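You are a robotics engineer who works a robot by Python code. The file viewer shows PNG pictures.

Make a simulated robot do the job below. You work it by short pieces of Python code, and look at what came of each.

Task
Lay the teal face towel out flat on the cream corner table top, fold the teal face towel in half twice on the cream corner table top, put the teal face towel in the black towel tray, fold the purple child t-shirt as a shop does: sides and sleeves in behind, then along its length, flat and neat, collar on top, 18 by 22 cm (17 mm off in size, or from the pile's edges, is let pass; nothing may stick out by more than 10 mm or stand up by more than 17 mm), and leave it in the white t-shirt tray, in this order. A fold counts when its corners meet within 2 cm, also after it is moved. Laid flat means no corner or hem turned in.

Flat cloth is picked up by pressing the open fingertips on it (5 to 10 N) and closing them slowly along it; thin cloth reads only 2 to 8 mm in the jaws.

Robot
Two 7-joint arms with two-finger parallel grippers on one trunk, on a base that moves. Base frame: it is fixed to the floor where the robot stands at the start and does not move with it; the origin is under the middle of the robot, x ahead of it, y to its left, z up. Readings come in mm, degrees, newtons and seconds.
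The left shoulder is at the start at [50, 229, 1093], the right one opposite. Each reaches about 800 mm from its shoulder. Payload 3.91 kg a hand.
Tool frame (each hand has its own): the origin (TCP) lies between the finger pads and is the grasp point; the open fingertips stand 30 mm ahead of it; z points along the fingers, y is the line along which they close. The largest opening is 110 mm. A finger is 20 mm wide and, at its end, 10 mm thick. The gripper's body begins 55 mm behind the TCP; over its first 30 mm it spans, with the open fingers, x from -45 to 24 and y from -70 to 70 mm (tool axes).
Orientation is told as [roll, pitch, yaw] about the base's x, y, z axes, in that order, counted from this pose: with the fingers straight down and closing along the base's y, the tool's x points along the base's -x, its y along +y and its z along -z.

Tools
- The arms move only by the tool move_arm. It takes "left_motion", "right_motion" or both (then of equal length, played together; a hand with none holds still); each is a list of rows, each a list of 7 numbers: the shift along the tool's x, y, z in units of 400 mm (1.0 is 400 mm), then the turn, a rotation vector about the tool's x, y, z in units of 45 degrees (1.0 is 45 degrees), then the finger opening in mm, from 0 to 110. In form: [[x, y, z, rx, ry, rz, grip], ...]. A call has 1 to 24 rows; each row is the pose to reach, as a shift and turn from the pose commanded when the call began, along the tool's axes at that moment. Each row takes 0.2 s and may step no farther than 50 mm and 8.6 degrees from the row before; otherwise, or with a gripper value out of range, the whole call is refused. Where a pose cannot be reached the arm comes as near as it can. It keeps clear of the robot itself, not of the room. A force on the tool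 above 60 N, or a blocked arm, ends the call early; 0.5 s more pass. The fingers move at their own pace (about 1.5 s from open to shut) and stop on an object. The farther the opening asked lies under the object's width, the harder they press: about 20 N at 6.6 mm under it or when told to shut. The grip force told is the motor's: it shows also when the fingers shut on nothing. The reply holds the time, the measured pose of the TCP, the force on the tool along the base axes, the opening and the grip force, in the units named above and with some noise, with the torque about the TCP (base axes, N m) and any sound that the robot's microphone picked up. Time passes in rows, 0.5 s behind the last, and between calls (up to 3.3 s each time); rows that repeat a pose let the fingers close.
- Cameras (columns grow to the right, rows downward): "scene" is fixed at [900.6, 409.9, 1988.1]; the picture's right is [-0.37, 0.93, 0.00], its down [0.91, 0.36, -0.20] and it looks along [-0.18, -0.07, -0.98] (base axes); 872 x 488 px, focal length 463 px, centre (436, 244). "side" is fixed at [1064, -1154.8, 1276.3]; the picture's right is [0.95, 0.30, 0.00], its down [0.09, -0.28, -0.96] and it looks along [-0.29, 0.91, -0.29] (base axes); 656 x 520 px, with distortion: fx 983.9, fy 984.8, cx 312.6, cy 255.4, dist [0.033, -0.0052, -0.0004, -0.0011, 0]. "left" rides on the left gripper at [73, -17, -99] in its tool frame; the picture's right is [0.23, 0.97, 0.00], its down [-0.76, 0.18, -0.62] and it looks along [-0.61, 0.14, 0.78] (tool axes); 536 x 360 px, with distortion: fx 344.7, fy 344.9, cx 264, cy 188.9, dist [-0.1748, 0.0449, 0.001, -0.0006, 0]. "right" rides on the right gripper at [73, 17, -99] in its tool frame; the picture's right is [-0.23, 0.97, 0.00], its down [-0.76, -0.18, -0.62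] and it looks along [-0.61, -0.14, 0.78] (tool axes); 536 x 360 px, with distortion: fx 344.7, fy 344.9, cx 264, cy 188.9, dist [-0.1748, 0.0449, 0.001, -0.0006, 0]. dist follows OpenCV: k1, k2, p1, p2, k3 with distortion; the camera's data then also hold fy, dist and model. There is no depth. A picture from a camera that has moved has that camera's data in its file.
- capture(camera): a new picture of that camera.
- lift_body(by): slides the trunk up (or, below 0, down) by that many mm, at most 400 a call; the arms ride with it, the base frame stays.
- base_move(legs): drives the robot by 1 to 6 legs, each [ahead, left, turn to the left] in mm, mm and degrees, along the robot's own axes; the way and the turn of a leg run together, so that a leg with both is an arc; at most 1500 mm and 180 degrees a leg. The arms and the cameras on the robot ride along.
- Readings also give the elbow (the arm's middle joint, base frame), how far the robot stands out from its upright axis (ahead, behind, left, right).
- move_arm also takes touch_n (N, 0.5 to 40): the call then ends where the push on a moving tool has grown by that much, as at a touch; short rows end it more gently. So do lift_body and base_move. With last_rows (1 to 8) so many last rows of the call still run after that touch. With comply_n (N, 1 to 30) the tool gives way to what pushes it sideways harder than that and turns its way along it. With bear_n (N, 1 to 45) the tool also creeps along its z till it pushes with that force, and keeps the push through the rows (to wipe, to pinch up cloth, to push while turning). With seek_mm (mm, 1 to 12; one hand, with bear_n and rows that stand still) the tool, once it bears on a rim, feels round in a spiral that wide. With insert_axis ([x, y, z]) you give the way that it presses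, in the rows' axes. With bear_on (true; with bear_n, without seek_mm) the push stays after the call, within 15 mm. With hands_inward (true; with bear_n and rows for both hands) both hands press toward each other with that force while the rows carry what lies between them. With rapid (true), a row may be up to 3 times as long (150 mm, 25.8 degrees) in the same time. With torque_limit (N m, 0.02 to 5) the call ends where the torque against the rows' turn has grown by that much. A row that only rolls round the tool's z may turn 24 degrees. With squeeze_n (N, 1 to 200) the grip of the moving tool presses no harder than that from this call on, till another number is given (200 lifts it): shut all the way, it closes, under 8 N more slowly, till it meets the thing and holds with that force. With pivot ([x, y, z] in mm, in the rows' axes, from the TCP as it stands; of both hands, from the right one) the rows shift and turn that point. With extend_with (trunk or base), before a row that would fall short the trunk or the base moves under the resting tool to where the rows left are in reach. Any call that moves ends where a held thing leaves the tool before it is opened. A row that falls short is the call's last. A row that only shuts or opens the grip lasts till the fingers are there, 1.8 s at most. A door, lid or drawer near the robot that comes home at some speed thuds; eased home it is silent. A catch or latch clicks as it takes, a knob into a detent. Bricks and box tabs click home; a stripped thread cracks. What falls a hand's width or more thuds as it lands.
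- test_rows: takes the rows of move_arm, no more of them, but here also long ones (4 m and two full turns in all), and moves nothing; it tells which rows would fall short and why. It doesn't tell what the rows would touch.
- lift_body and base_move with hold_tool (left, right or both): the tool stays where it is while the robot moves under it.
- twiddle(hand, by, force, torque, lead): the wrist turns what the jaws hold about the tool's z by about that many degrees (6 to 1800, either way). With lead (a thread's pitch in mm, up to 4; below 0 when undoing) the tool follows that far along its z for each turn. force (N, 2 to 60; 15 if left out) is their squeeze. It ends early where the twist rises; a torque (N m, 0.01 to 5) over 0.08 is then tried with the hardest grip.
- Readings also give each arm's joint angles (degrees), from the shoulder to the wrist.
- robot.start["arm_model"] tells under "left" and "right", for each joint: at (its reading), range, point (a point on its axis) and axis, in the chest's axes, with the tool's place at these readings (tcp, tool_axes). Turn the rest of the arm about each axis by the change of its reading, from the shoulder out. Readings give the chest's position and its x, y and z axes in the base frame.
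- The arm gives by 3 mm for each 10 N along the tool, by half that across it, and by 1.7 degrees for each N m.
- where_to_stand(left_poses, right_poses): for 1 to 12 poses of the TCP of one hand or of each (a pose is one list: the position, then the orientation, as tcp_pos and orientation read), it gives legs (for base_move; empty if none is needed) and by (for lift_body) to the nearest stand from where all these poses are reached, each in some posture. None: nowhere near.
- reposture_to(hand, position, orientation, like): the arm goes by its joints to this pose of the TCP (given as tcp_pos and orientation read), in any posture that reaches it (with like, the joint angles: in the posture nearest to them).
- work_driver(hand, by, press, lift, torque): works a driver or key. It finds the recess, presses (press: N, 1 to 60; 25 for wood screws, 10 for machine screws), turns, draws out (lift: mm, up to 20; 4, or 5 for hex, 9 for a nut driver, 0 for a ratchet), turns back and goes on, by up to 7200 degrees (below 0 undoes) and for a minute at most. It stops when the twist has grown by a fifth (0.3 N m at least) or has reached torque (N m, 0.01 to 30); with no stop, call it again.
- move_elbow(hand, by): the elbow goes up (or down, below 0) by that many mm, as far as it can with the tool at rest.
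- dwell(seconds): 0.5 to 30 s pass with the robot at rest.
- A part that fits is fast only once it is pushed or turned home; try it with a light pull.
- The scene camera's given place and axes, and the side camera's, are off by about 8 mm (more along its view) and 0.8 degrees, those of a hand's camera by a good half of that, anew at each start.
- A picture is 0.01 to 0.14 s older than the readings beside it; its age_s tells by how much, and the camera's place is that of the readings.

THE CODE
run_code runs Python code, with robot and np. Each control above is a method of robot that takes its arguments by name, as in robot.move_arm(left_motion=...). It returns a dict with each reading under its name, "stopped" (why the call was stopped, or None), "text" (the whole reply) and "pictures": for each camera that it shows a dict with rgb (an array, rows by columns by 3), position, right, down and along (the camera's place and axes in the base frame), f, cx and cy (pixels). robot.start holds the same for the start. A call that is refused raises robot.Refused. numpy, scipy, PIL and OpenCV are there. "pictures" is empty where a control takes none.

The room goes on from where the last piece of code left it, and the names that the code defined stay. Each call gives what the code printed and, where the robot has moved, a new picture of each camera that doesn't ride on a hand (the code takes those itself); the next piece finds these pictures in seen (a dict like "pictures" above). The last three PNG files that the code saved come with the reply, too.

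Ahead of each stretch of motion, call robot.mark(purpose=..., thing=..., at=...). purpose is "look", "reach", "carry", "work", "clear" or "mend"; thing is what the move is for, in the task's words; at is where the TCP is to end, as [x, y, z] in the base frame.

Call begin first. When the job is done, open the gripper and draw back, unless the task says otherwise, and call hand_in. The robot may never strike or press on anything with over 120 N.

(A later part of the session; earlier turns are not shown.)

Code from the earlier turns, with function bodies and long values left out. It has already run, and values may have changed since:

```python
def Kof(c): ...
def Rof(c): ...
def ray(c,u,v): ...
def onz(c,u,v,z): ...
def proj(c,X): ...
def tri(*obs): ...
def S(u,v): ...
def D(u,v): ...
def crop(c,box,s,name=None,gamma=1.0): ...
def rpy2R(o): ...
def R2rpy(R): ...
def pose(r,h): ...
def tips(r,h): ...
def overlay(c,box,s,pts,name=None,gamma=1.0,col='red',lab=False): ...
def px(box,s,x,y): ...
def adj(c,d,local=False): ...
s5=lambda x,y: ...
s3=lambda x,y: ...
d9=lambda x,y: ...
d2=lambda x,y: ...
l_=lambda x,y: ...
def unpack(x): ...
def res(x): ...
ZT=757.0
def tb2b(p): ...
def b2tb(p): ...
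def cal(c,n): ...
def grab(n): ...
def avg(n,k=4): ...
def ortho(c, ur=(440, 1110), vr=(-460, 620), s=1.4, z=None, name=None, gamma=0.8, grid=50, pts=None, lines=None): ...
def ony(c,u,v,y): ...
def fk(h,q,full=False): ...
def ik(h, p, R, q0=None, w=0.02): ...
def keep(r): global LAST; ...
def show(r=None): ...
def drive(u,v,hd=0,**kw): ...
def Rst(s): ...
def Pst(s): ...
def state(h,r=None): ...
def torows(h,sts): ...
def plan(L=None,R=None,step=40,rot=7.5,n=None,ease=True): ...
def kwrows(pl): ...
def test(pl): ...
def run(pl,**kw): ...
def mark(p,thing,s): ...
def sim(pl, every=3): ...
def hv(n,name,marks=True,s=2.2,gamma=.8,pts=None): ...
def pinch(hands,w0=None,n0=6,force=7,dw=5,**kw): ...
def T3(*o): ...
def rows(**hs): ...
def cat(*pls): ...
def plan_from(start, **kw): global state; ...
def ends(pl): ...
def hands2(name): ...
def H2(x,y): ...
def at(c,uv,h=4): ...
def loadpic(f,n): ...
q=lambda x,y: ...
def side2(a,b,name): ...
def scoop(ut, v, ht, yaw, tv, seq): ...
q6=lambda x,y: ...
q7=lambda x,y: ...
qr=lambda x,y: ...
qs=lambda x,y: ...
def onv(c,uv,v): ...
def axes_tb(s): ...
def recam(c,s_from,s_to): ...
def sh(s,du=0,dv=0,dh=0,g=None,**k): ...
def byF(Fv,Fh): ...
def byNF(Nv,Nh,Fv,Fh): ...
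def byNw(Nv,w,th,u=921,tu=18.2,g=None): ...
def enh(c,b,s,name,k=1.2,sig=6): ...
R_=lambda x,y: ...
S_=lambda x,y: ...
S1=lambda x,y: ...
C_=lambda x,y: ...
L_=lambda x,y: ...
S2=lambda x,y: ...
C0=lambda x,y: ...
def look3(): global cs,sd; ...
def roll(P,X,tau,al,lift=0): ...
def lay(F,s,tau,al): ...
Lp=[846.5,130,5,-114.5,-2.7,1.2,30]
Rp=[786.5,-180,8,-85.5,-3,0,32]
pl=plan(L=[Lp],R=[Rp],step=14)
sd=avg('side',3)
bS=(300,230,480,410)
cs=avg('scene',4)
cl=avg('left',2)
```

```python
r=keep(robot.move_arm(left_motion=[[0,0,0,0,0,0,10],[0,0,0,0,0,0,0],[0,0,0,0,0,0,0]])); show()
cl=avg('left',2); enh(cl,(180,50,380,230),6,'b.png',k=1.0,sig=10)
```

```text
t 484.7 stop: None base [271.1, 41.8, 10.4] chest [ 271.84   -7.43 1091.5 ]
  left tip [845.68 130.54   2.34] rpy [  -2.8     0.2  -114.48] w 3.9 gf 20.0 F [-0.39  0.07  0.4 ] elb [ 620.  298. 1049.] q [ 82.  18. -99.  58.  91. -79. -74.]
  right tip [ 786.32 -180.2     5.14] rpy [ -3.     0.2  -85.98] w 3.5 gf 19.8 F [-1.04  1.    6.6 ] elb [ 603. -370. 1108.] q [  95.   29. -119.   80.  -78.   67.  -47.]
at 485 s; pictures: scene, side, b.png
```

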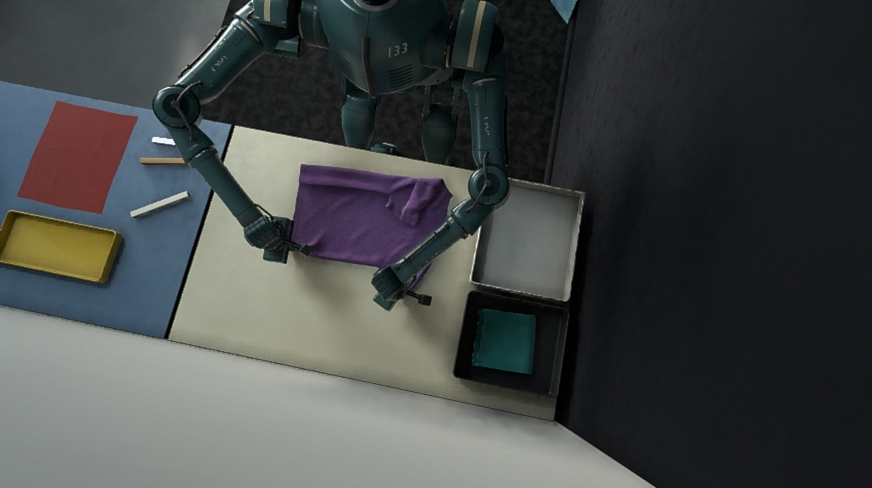

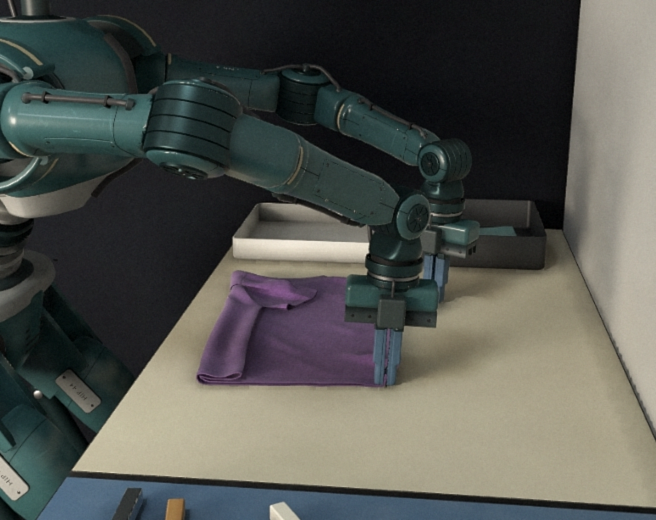

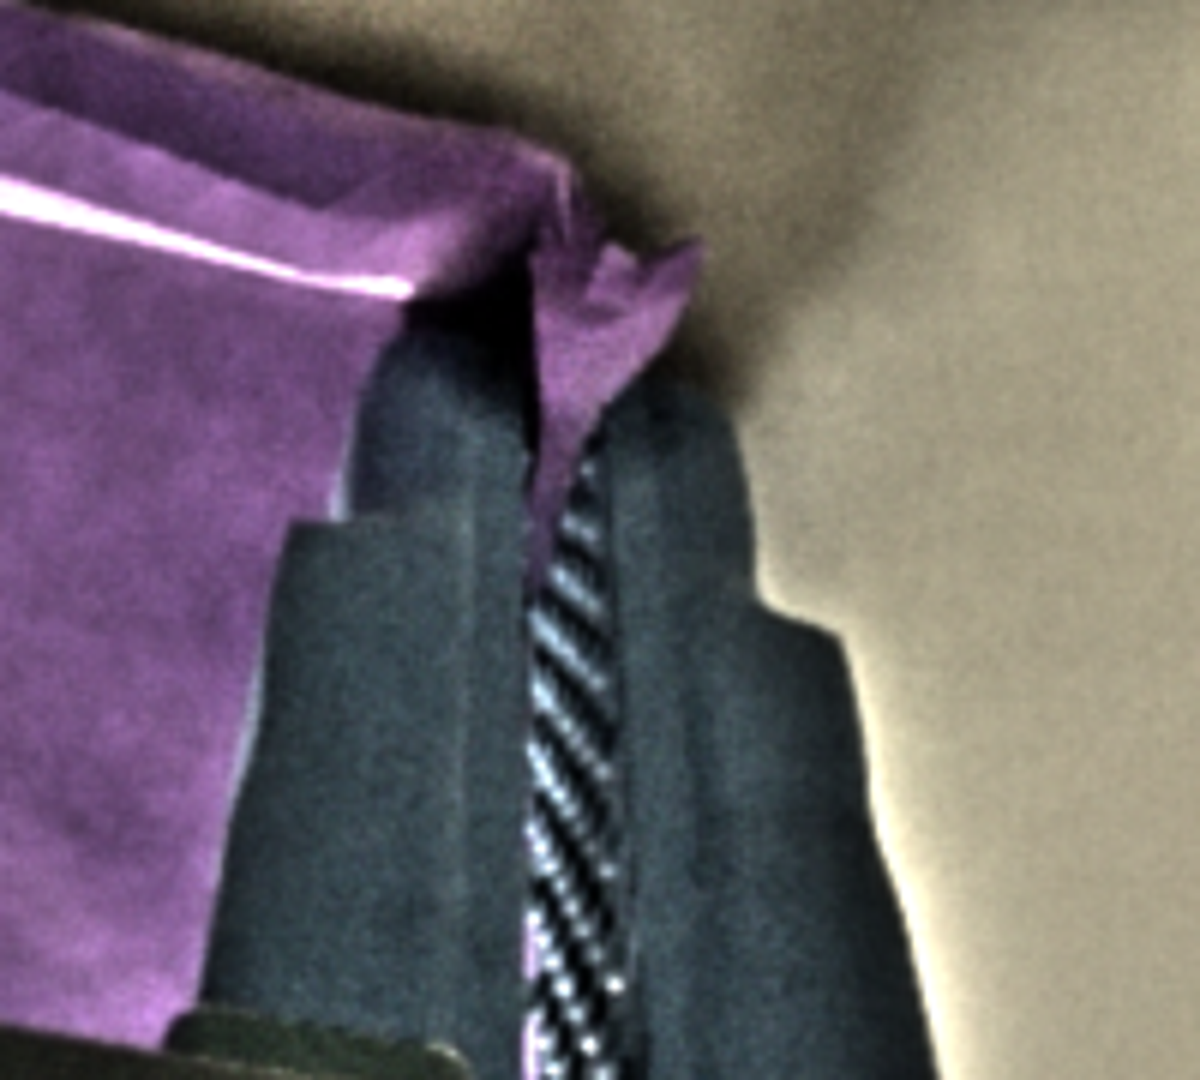

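```python
Ls=[[828,129,48,-108,-8,0,0],[772,125,104,-96,-8,0,0],[702,120,120,-82,0,2,0],[636,115,92,-68,10,6,0],[591,112,36,-58,17,10,0]]
Rs=[[780,-181,24,-85.5,-8,0,0],[760,-182,42,-85.5,-6,0,0],[733,-184,50,-85.5,5,0,0],[710,-186,42,-85.5,20,1,0],[696,-187,27,-85.5,33,2,0]]
pl=plan(L=Ls,R=Rs,step=22)
t=test(pl); sim(pl,6)
print([round(np.linalg.norm(a[:3]-b[:3])) for a,b in zip(pl['left'],pl['right'])])
if 'every row' in t['text']:
    mark('work','purple child t-shirt: fold the far side in',Ls[-1])
    r=run(pl); show()
    sd=avg('side',3); cs=avg('scene',4)
    bS=(150,200,480,420); enh(sd,bS,3.8,'a.png',k=1.0,sig=8)
    ortho(cs,(430,830),(-300,300),2,z=ZT+10,name='c.png')
    cl,cr=hands2('b.png')
```

```text
18 rows; every row is in reach
left 0 [ 843.  130.   13. -113.   -4.    1.    0.] q [ 83.  18. -99.  57.  92. -81. -74.] err 0 0 elb [ 620.  298. 1053.]
left 6 [764. 124. 107. -94.  -8.   0.   0.] q [ 93.  29. -96.  83.  99. -91. -40.] err 0 0 elb [ 602.  355. 1103.]
left 12 [651. 116. 102. -71.   8.   5.   0.] q [ 96.  37. -99. 123.  83. -87.  15.] err 0 0 elb [ 580.  392. 1115.]
left 17 [591. 112.  36. -58.  17.  10.   0.] q [  87.   29. -109.  135.   60.  -93.   51.] err 0 0 elb [ 600.  357. 1070.]
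right 0 [ 785. -180.   10.  -86.   -5.   -0.    0.] q [  95.   29. -119.   79.  -76.   68.  -48.] err 0 0 elb [ 603. -369. 1108.]
right 6 [ 757. -182.   43.  -86.   -5.    0.    0.] q [ 100.   33. -119.   89.  -76.   71.  -44.] err 0 0 elb [ 590. -389. 1131.]
right 12 [ 715. -186.   45.  -86.   16.    1.    0.] q [ 105.   44. -124.  119. -109.   60.  -14.] err 0 0 elb [ 552. -439. 1143.]
right 17 [ 696. -187.   27.  -86.   33.    2.    0.] q [  97.   49. -127.  132. -145.   64.    8.] err 0 0 elb [ 539. -459. 1106.]
[316, 315, 314, 314, 314, 314, 313, 313, 313, 313, 314, 314, 314, 314, 315, 315, 316, 317]
t 488.8 stop: None base [271.1, 41.8, 10.4] chest [ 272.28   -7.21 1092.1 ]
  left tip [591.77 110.75  34.09] rpy [ 19.3   -0.6  -57.78] w 3.5 gf 19.9 F [-0.79  0.14  0.6 ] elb [ 602.  355. 1077.] q [  88.   29. -111.  135.   61.  -91.   52.]
  right tip [ 696.27 -187.17   25.21] rpy [ 32.9   -0.4  -85.48] w 3.1 gf 20.3 F [0.38 0.95 0.7 ] elb [ 537. -459. 1105.] q [  96.   49. -126.  132. -146.   64.    8.]
at 489 s; pictures: scene, side, a.png, c.png, b.png
```

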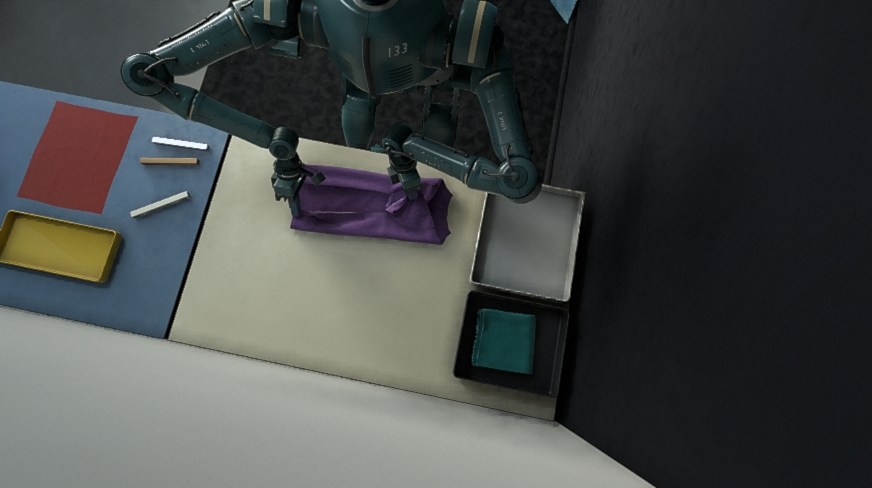

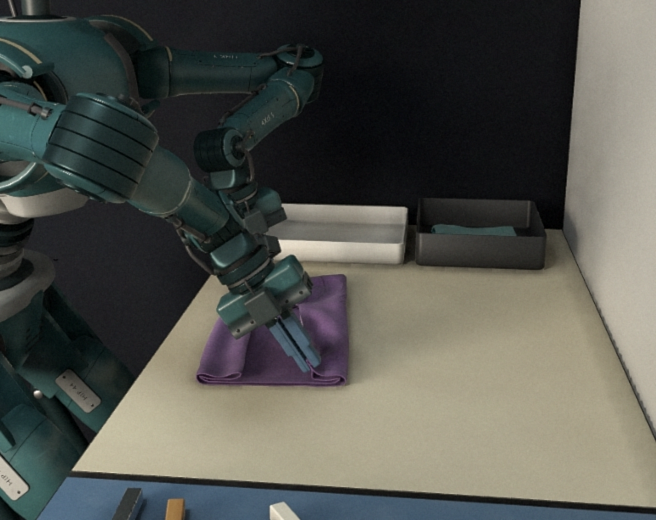

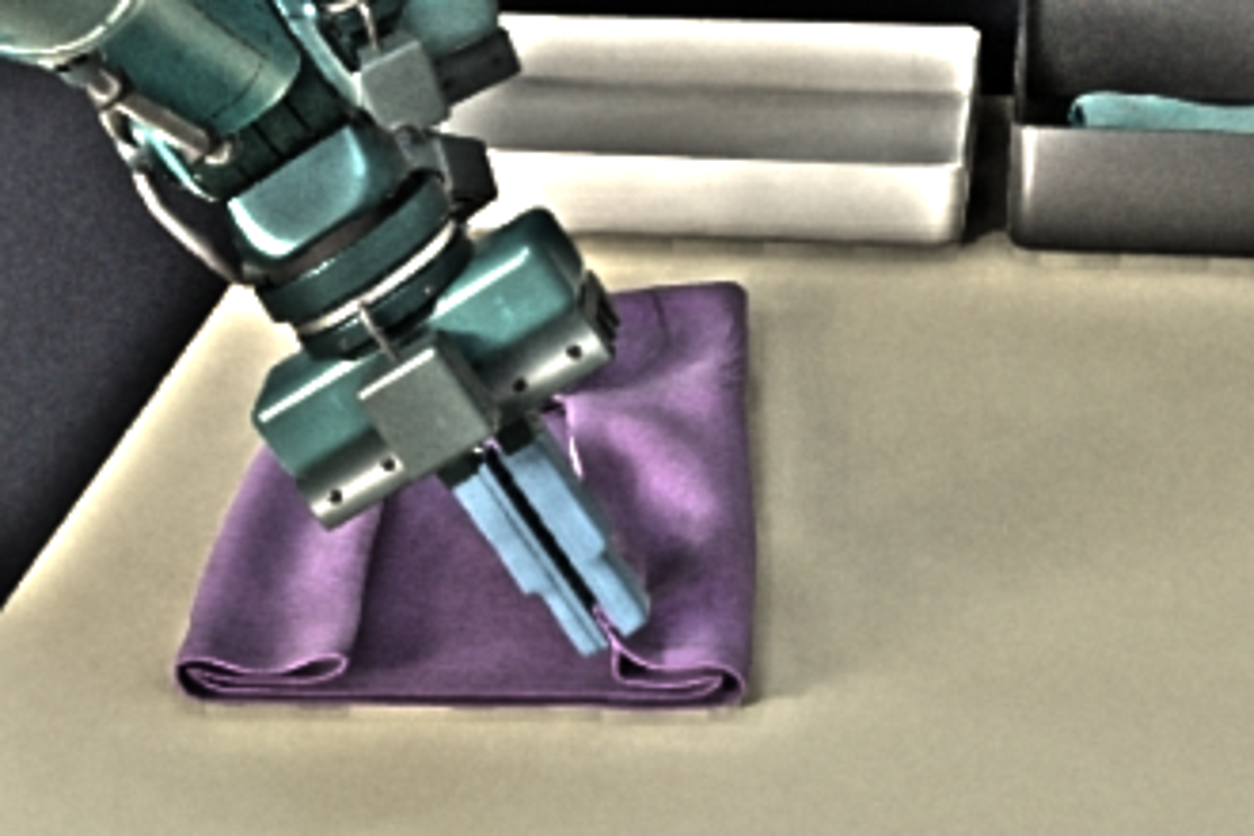

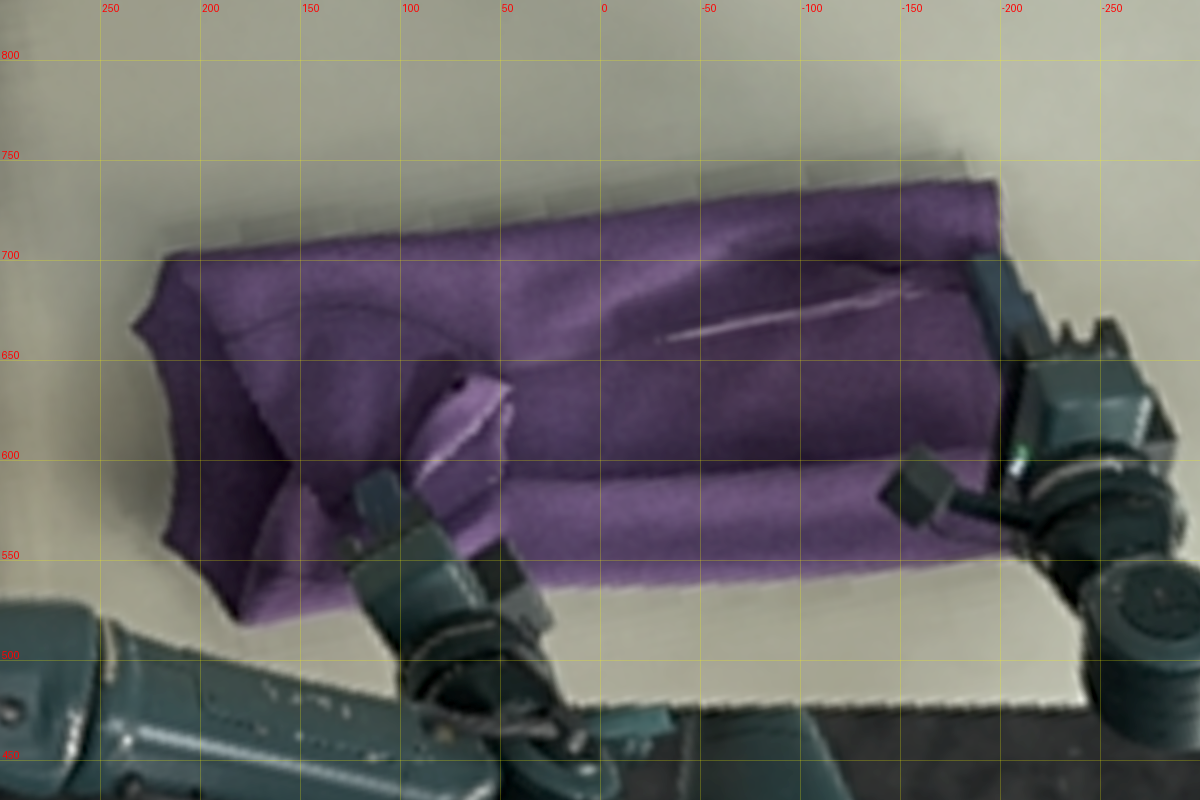

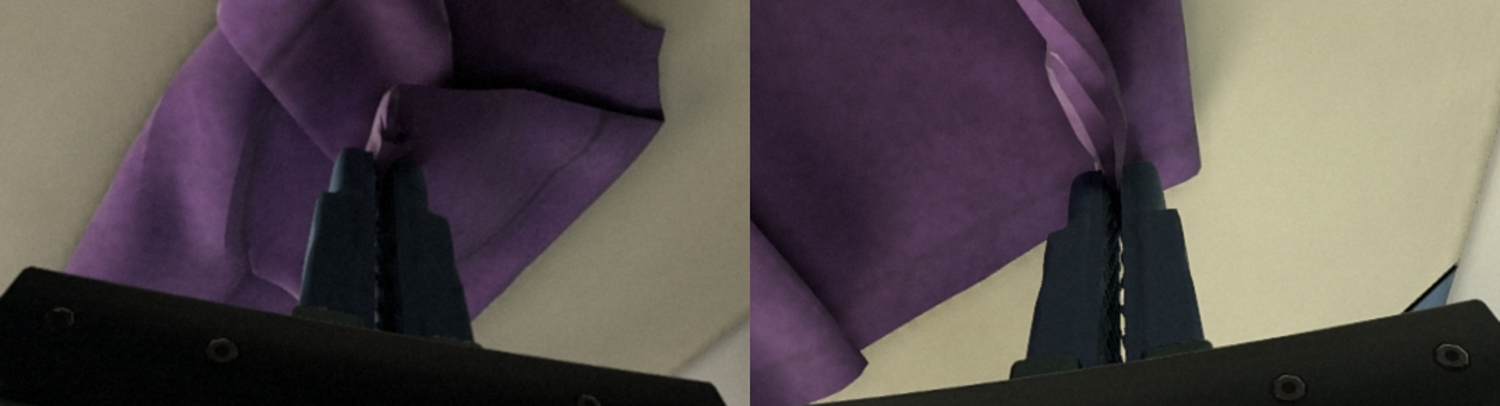

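```python
Ls=[[583,110,33,-58,18,11,0]]; Rs=[[675,-189,25,-85.5,33,2,0]]
pl=plan(L=Ls,R=Rs,step=8)
t=test(pl)
if 'every row' in t['text']:
    mark('work','purple child t-shirt: fold the far side in',Rs[-1])
    r=run(pl); show()
    sd=avg('side',3); cs=avg('scene',4)
    bS=(150,200,480,420); enh(sd,bS,3.8,'a.png',k=1.0,sig=8)
    ortho(cs,(430,830),(-300,300),2,z=ZT+10,name='c.png')
```

```text
4 rows; every row is in reach
t 490.0 stop: None base [271.1, 41.8, 10.4] chest [ 272.23   -7.5  1090.4 ]
  left tip [583.24 109.95  33.63] rpy [ 21.2   -0.1  -57.98] w 3.5 gf 20.6 F [-0.71  0.03  0.4 ] elb [ 607.  343. 1073.] q [  88.   26. -111.  136.   60.  -94.   55.]
  right tip [ 675.21 -189.4    24.08] rpy [ 32.8   -0.5  -85.48] w 3.1 gf 20.1 F [0.59 1.01 1.  ] elb [ 528. -470. 1090.] q [  93.   52. -124.  136. -148.   68.    7.]
at 490 s; pictures: scene, side, a.png, c.png
```

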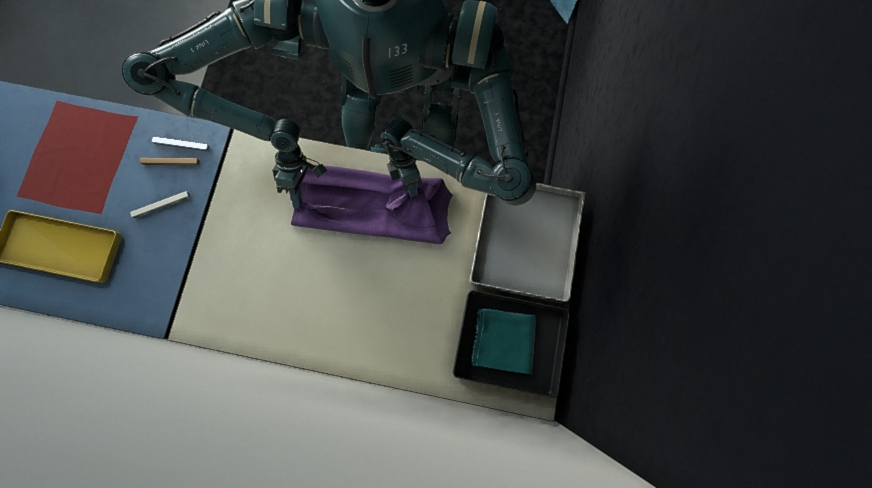

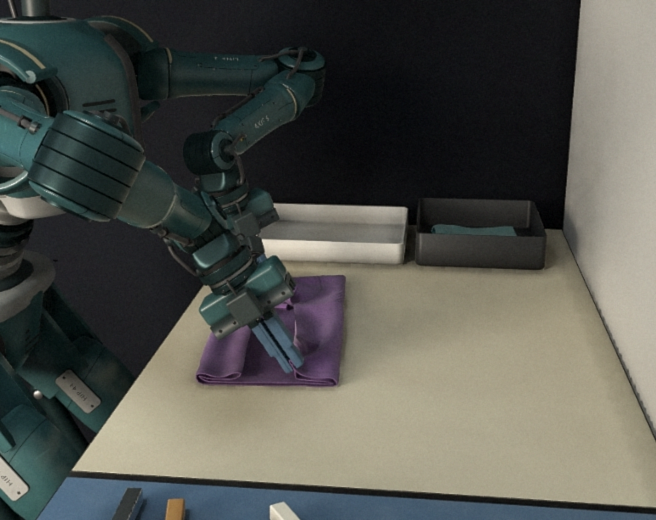

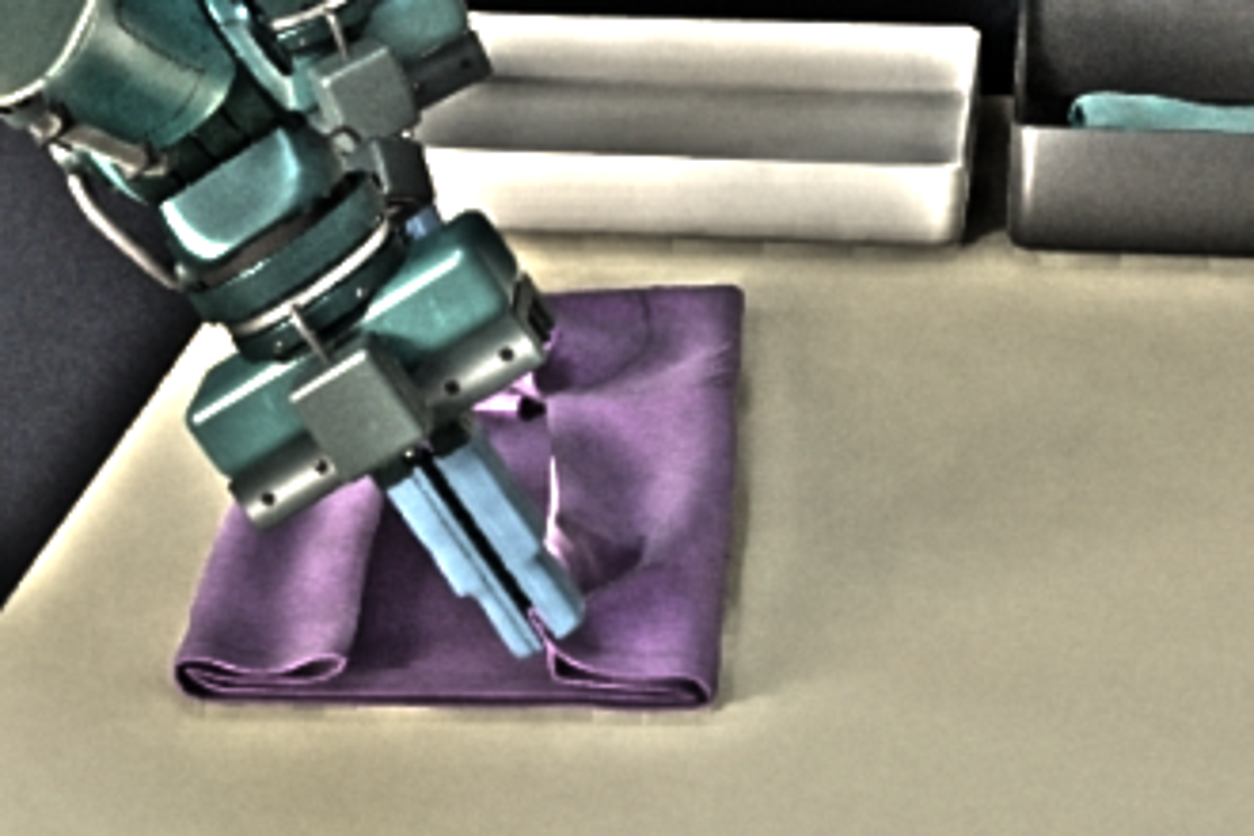

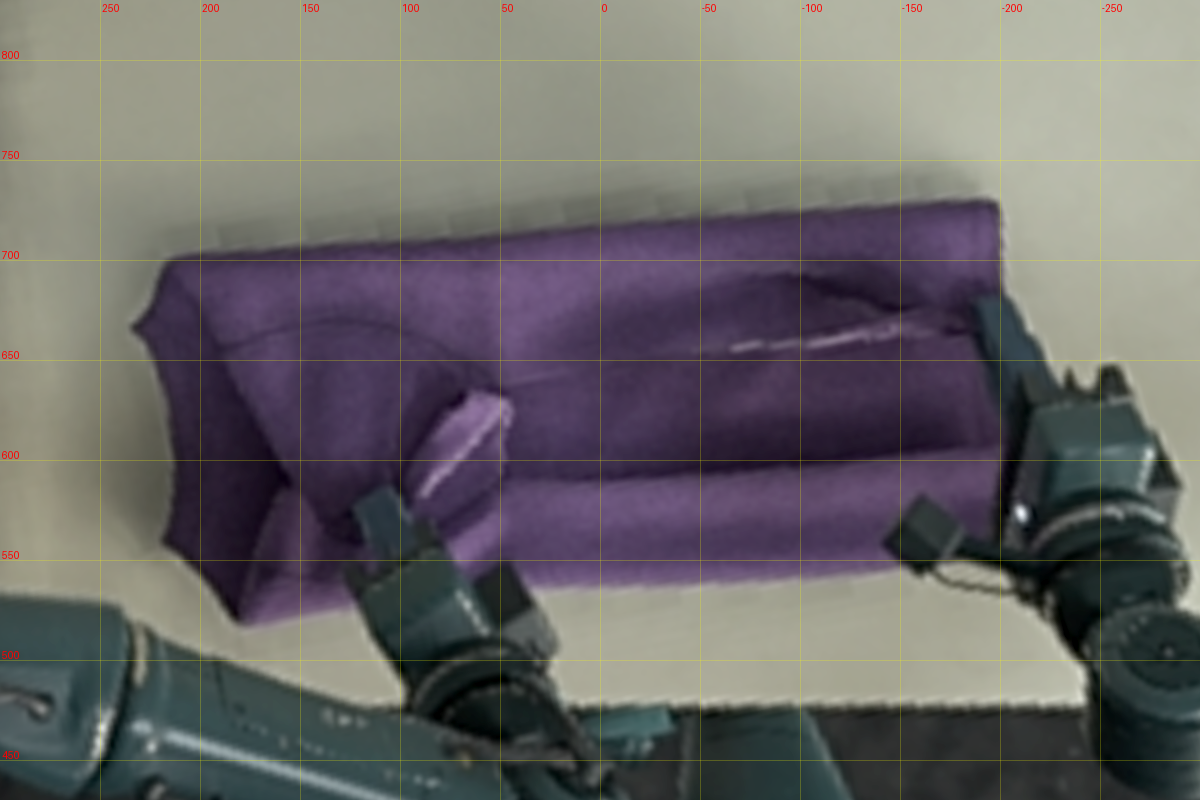

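```python
sl,sr=state('left'),state('right')
p0=rows(left=[sh(sl,g=20)],right=[sh(sr,g=20)])
Ls=[sh(sl,du=-14,dv=-6,dh=30,g=22),[545,150,95,-20,0,0,12],[538,178,75,2,-6,0,0]]
Rs=[sh(sr,du=-24,dh=28,g=22),[600,-110,85,-90,12,0,12],[565,-40,70,-90,0,0,0]]
p1=plan_from(ends(p0),L=Ls,R=Rs,step=30)
pl=cat(p0,p1); t=test(pl); sim(pl,5)
```

```text
13 rows; right hand would fall short: row 4, 5 (row 4: joint 4 at its end (1 is at the shoulder); short by 17.0 mm and 2.0 degrees; another posture of the arm reaches the last pose; with extend_with the robot looks for a place from which the rows are in reach)
left 0 [583. 110.  34. -58.  18.  11.  20.] q [  88.   27. -111.  136.   60.  -93.   55.] err 0 0 elb [ 607.  344. 1073.]
left 5 [553. 125.  89. -41.   9.   4.  18.] q [ 90.  38. -97. 141.  79. -92.  63.] err 6 2 elb [ 578.  397. 1089.]
left 10 [541. 165.  88.  -8.  -4.   0.   6.] q [ 83.  55. -89. 141.  87. -90.  78.] err 0 0 elb [ 516.  463. 1067.]
left 12 [538. 178.  75.   2.  -6.   0.  -0.] q [ 81.  58. -91. 140.  87. -89.  84.] err 0 0 elb [ 503.  473. 1062.]
right 0 [ 675. -189.   24.  -85.   33.    2.   20.] q [  93.   52. -124.  136. -148.   68.    7.] err 0 0 elb [ 528. -470. 1090.]
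right 5 [ 620. -156.   78.  -88.   23.    1.   18.] q [ 122.   33. -136.  141. -118.   59.   21.] err 6 2 elb [ 557. -395. 1219.]
right 10 [582. -75.  80. -90.   6.   0.   6.] q [ 118.   20. -123.  131.  -90.   58.   15.] err 0 0 elb [ 591. -326. 1219.]
right 12 [565. -40.  70. -90.  -0.   0.  -0.] q [ 113.   14. -120.  125.  -83.   58.   14.] err 0 0 elb [ 606. -294. 1203.]
at 490 s; pictures: scene, side
```

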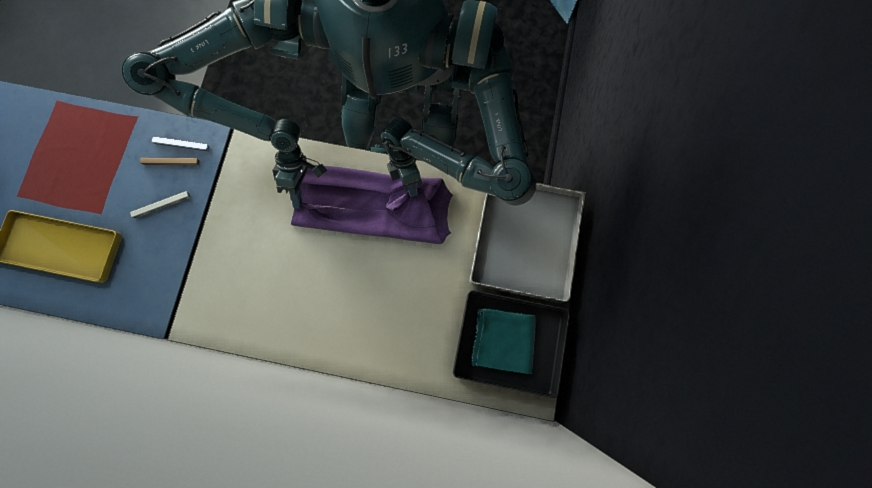

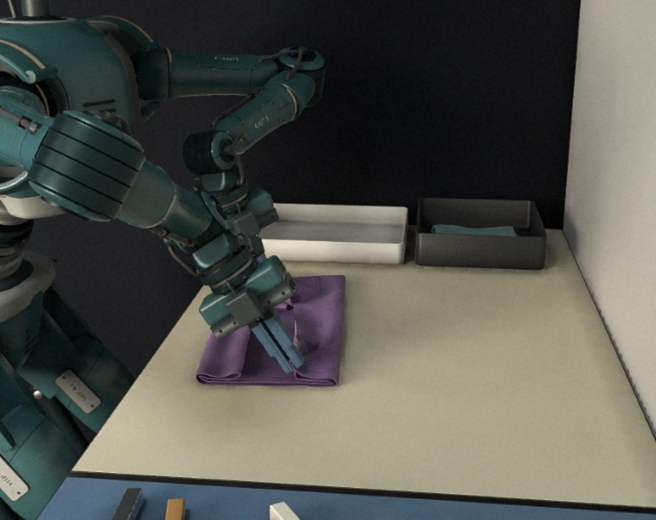

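```python
Ls=[[570,105,62,-55,10,7,22],[548,150,92,-22,-5,0,14],[538,178,75,2,-8,0,0]]
Rs=[[654,-189,50,-86,22,2,22],[608,-120,80,-88,3,0,14],[565,-40,70,-90,-4,0,0]]
p1=plan_from(ends(p0),L=Ls,R=Rs,step=30)
pl=cat(p0,p1); t=test(pl)
if 'every row' in t['text']:
    mark('clear','purple child t-shirt',Ls[0])
    r=run(p0)
    mark('reach','purple child t-shirt: pleat at the near shoulder',Ls[-1])
    r=run(p1); show()
    sd=avg('side',3); cs=avg('scene',4)
    bS=(150,200,480,420); enh(sd,bS,3.8,'a.png',k=1.0,sig=8)
    ortho(cs,(430,830),(-300,300),2,z=ZT+10,name='c.png')
    cl=avg('left',3); enh(cl,(0,0,536,290),2.5,'b.png',k=.8,sig=10)
```

```text
12 rows; every row is in reach
t 498.0 stop: None base [271.1, 41.8, 10.4] chest [ 272.43   -7.54 1091.8 ]
  left tip [537.86 177.44  74.59] rpy [0.5  8.   1.92] w 0.0 gf 15.8 F [-0.41 -0.03 -0.1 ] elb [ 508.  470. 1079.] q [ 87.  57. -97. 138.  90. -86.  83.]
  right tip [564.42 -39.9   70.28] rpy [ -4.2   -0.5  -90.48] w 0.0 gf 15.9 F [ 0.07  0.39 -0.1 ] elb [ 618. -324. 1133.] q [  99.   20. -108.  122.  -86.   73.   11.]
at 498 s; pictures: scene, side, a.png, c.png, b.png
```

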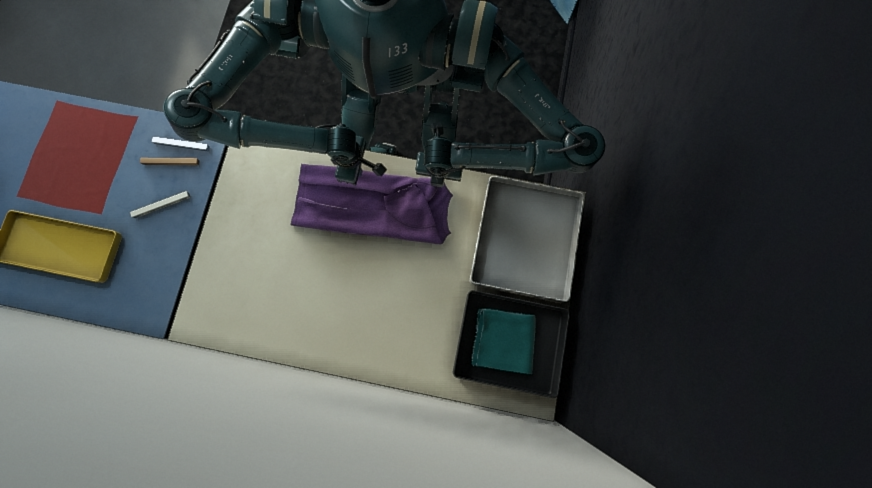

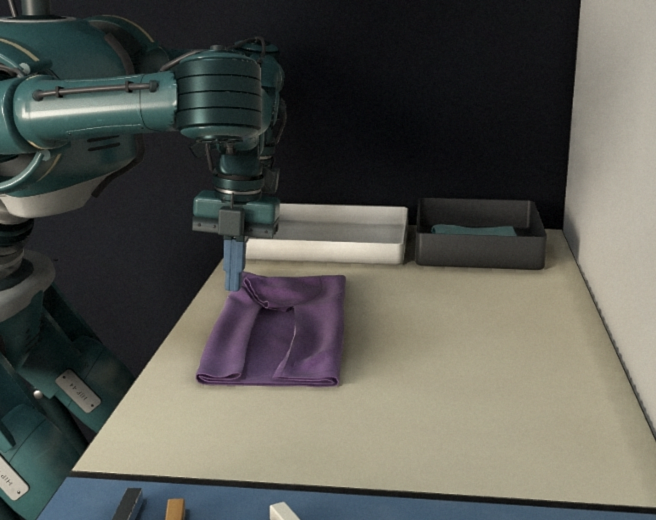

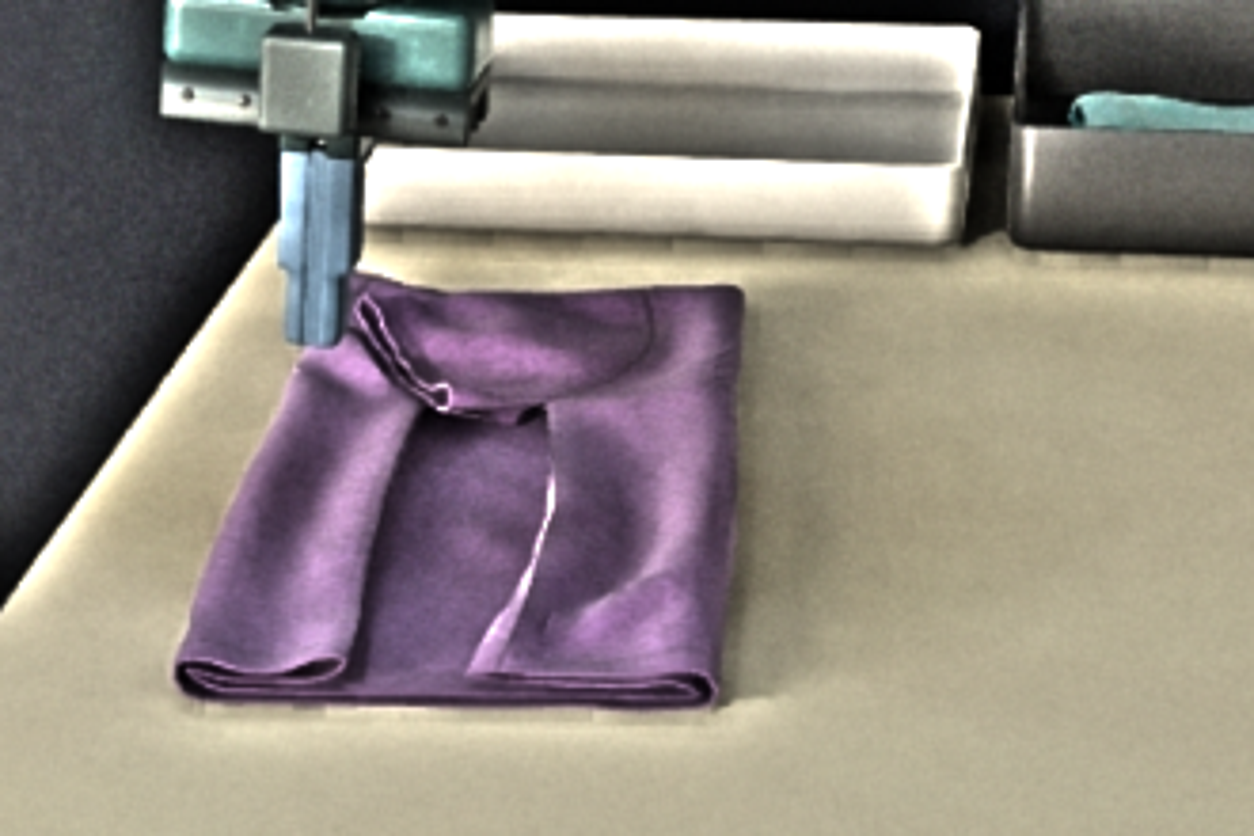

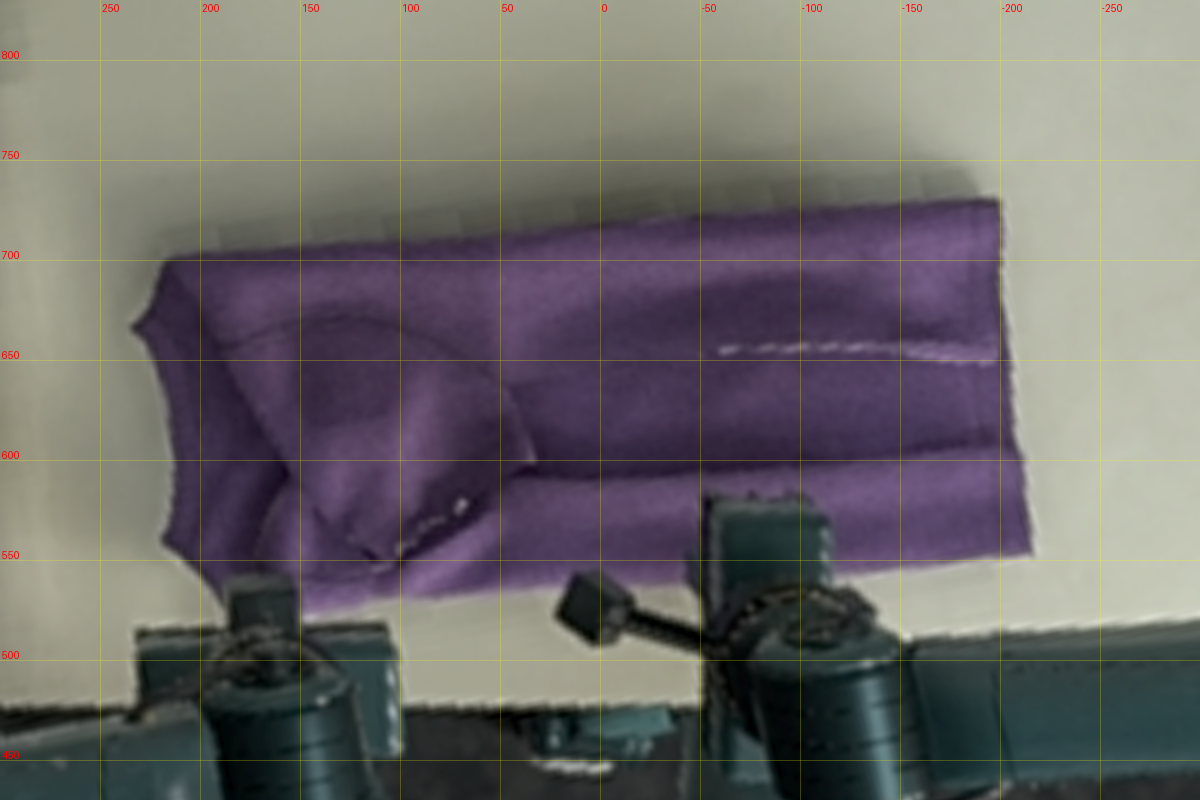

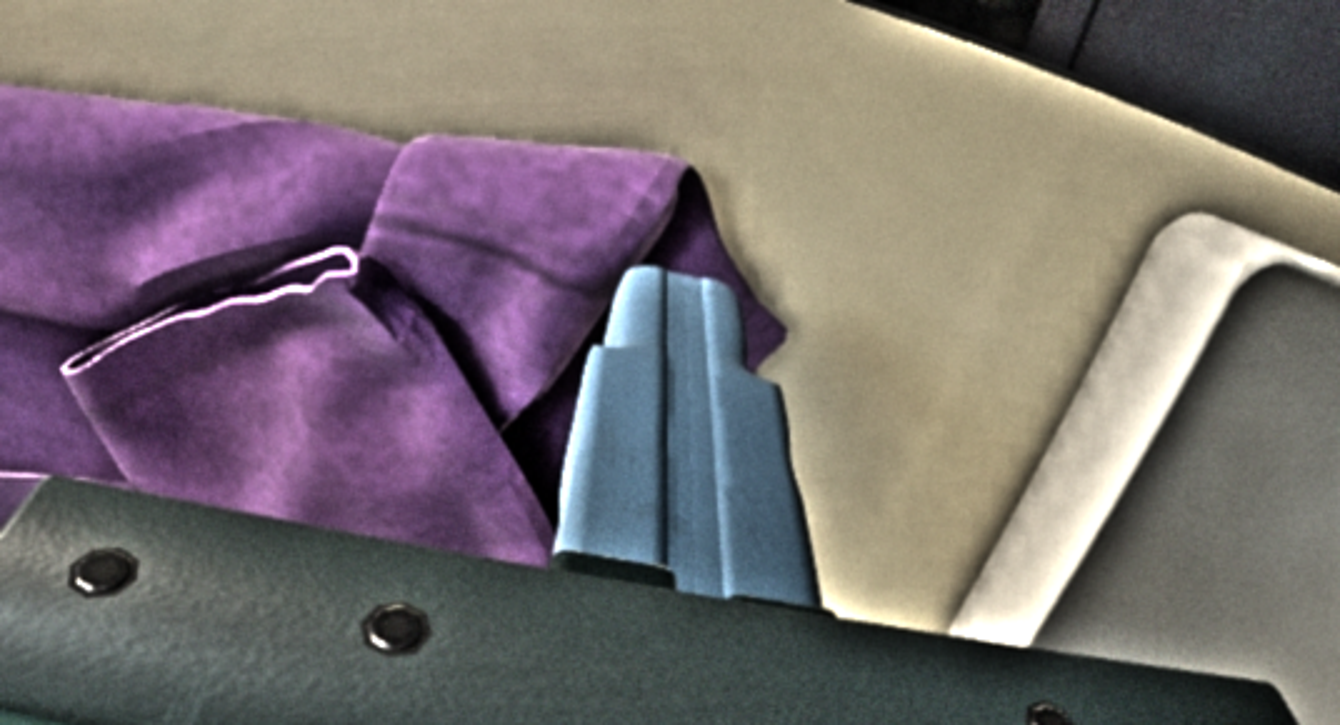

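```python
Lp=[539,170,7,3,-2,0,0]; Rp=[562,-32,11,-90,-1,0,0]
pl=plan(L=[Lp],R=[Rp],step=18); t=test(pl)
if 'every row' in t['text']:
    mark('work','purple child t-shirt: smooth the pleat',sh(Lp,du=-2,dv=22,dh=-4))
    r=run(pl); show()
    A=axes_tb(state('left')); d=A.T@np.array([-0.075,1,0])
    ls=[[0,0,0,0,0,0,0]]*3+[list(d*k/400)+[0,0,0,0] for k in (4,9,14,19,22,22)]
    r=keep(robot.move_arm(left_motion=[[float(x) for x in q] for q in ls],right_motion=[[0,0,0,0,0,0,0]]*len(ls),bear_n=4)); show()
    sd=avg('side',3); cs=avg('scene',4)
    bS=(150,200,480,420); enh(sd,bS,3.8,'a.png',k=1.0,sig=8)
    ortho(cs,(430,830),(-300,300),2,z=ZT+10,name='c.png')
    cl=avg('left',3); enh(cl,(0,0,536,290),2.5,'b.png',k=.8,sig=10)
```

```text
5 rows; every row is in reach
t 499.5 stop: None base [271.1, 41.8, 10.4] chest [ 272.13   -7.48 1092.6 ]
  left tip [538.73 169.98   7.02] rpy [0.3  2.2  2.92] w 0.0 gf 15.6 F [-0.87  0.26  0.8 ] elb [ 516.  461. 1050.] q [  79.   54. -106.  138.   69.  -79.   90.]
  right tip [562.62 -31.57  10.51] rpy [ -1.1    0.1  -89.38] w 0.0 gf 15.5 F [0.35 0.24 0.7 ] elb [ 626. -304. 1102.] q [  93.   16. -114.  121.  -99.   68.   15.]
t 501.5 stop: None base [271.1, 41.8, 10.4] chest [ 271.92   -7.55 1092.5 ]
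  left tip [537.32 191.91   5.42] rpy [-0.1   1.9   2.92] w 0.0 gf 15.7 F [-0.36 -1.97  3.2 ] elb [ 490.  479. 1054.] q [  79.   60. -106.  139.   68.  -78.   85.]
  right tip [562.53 -31.19   8.2 ] rpy [ -1.     0.2  -89.38] w 0.0 gf 16.1 F [0.16 0.89 3.7 ] elb [ 626. -304. 1100.] q [  93.   16. -115.  121.  -99.   68.   15.]
at 501 s; pictures: scene, side, a.png, c.png, b.png
```

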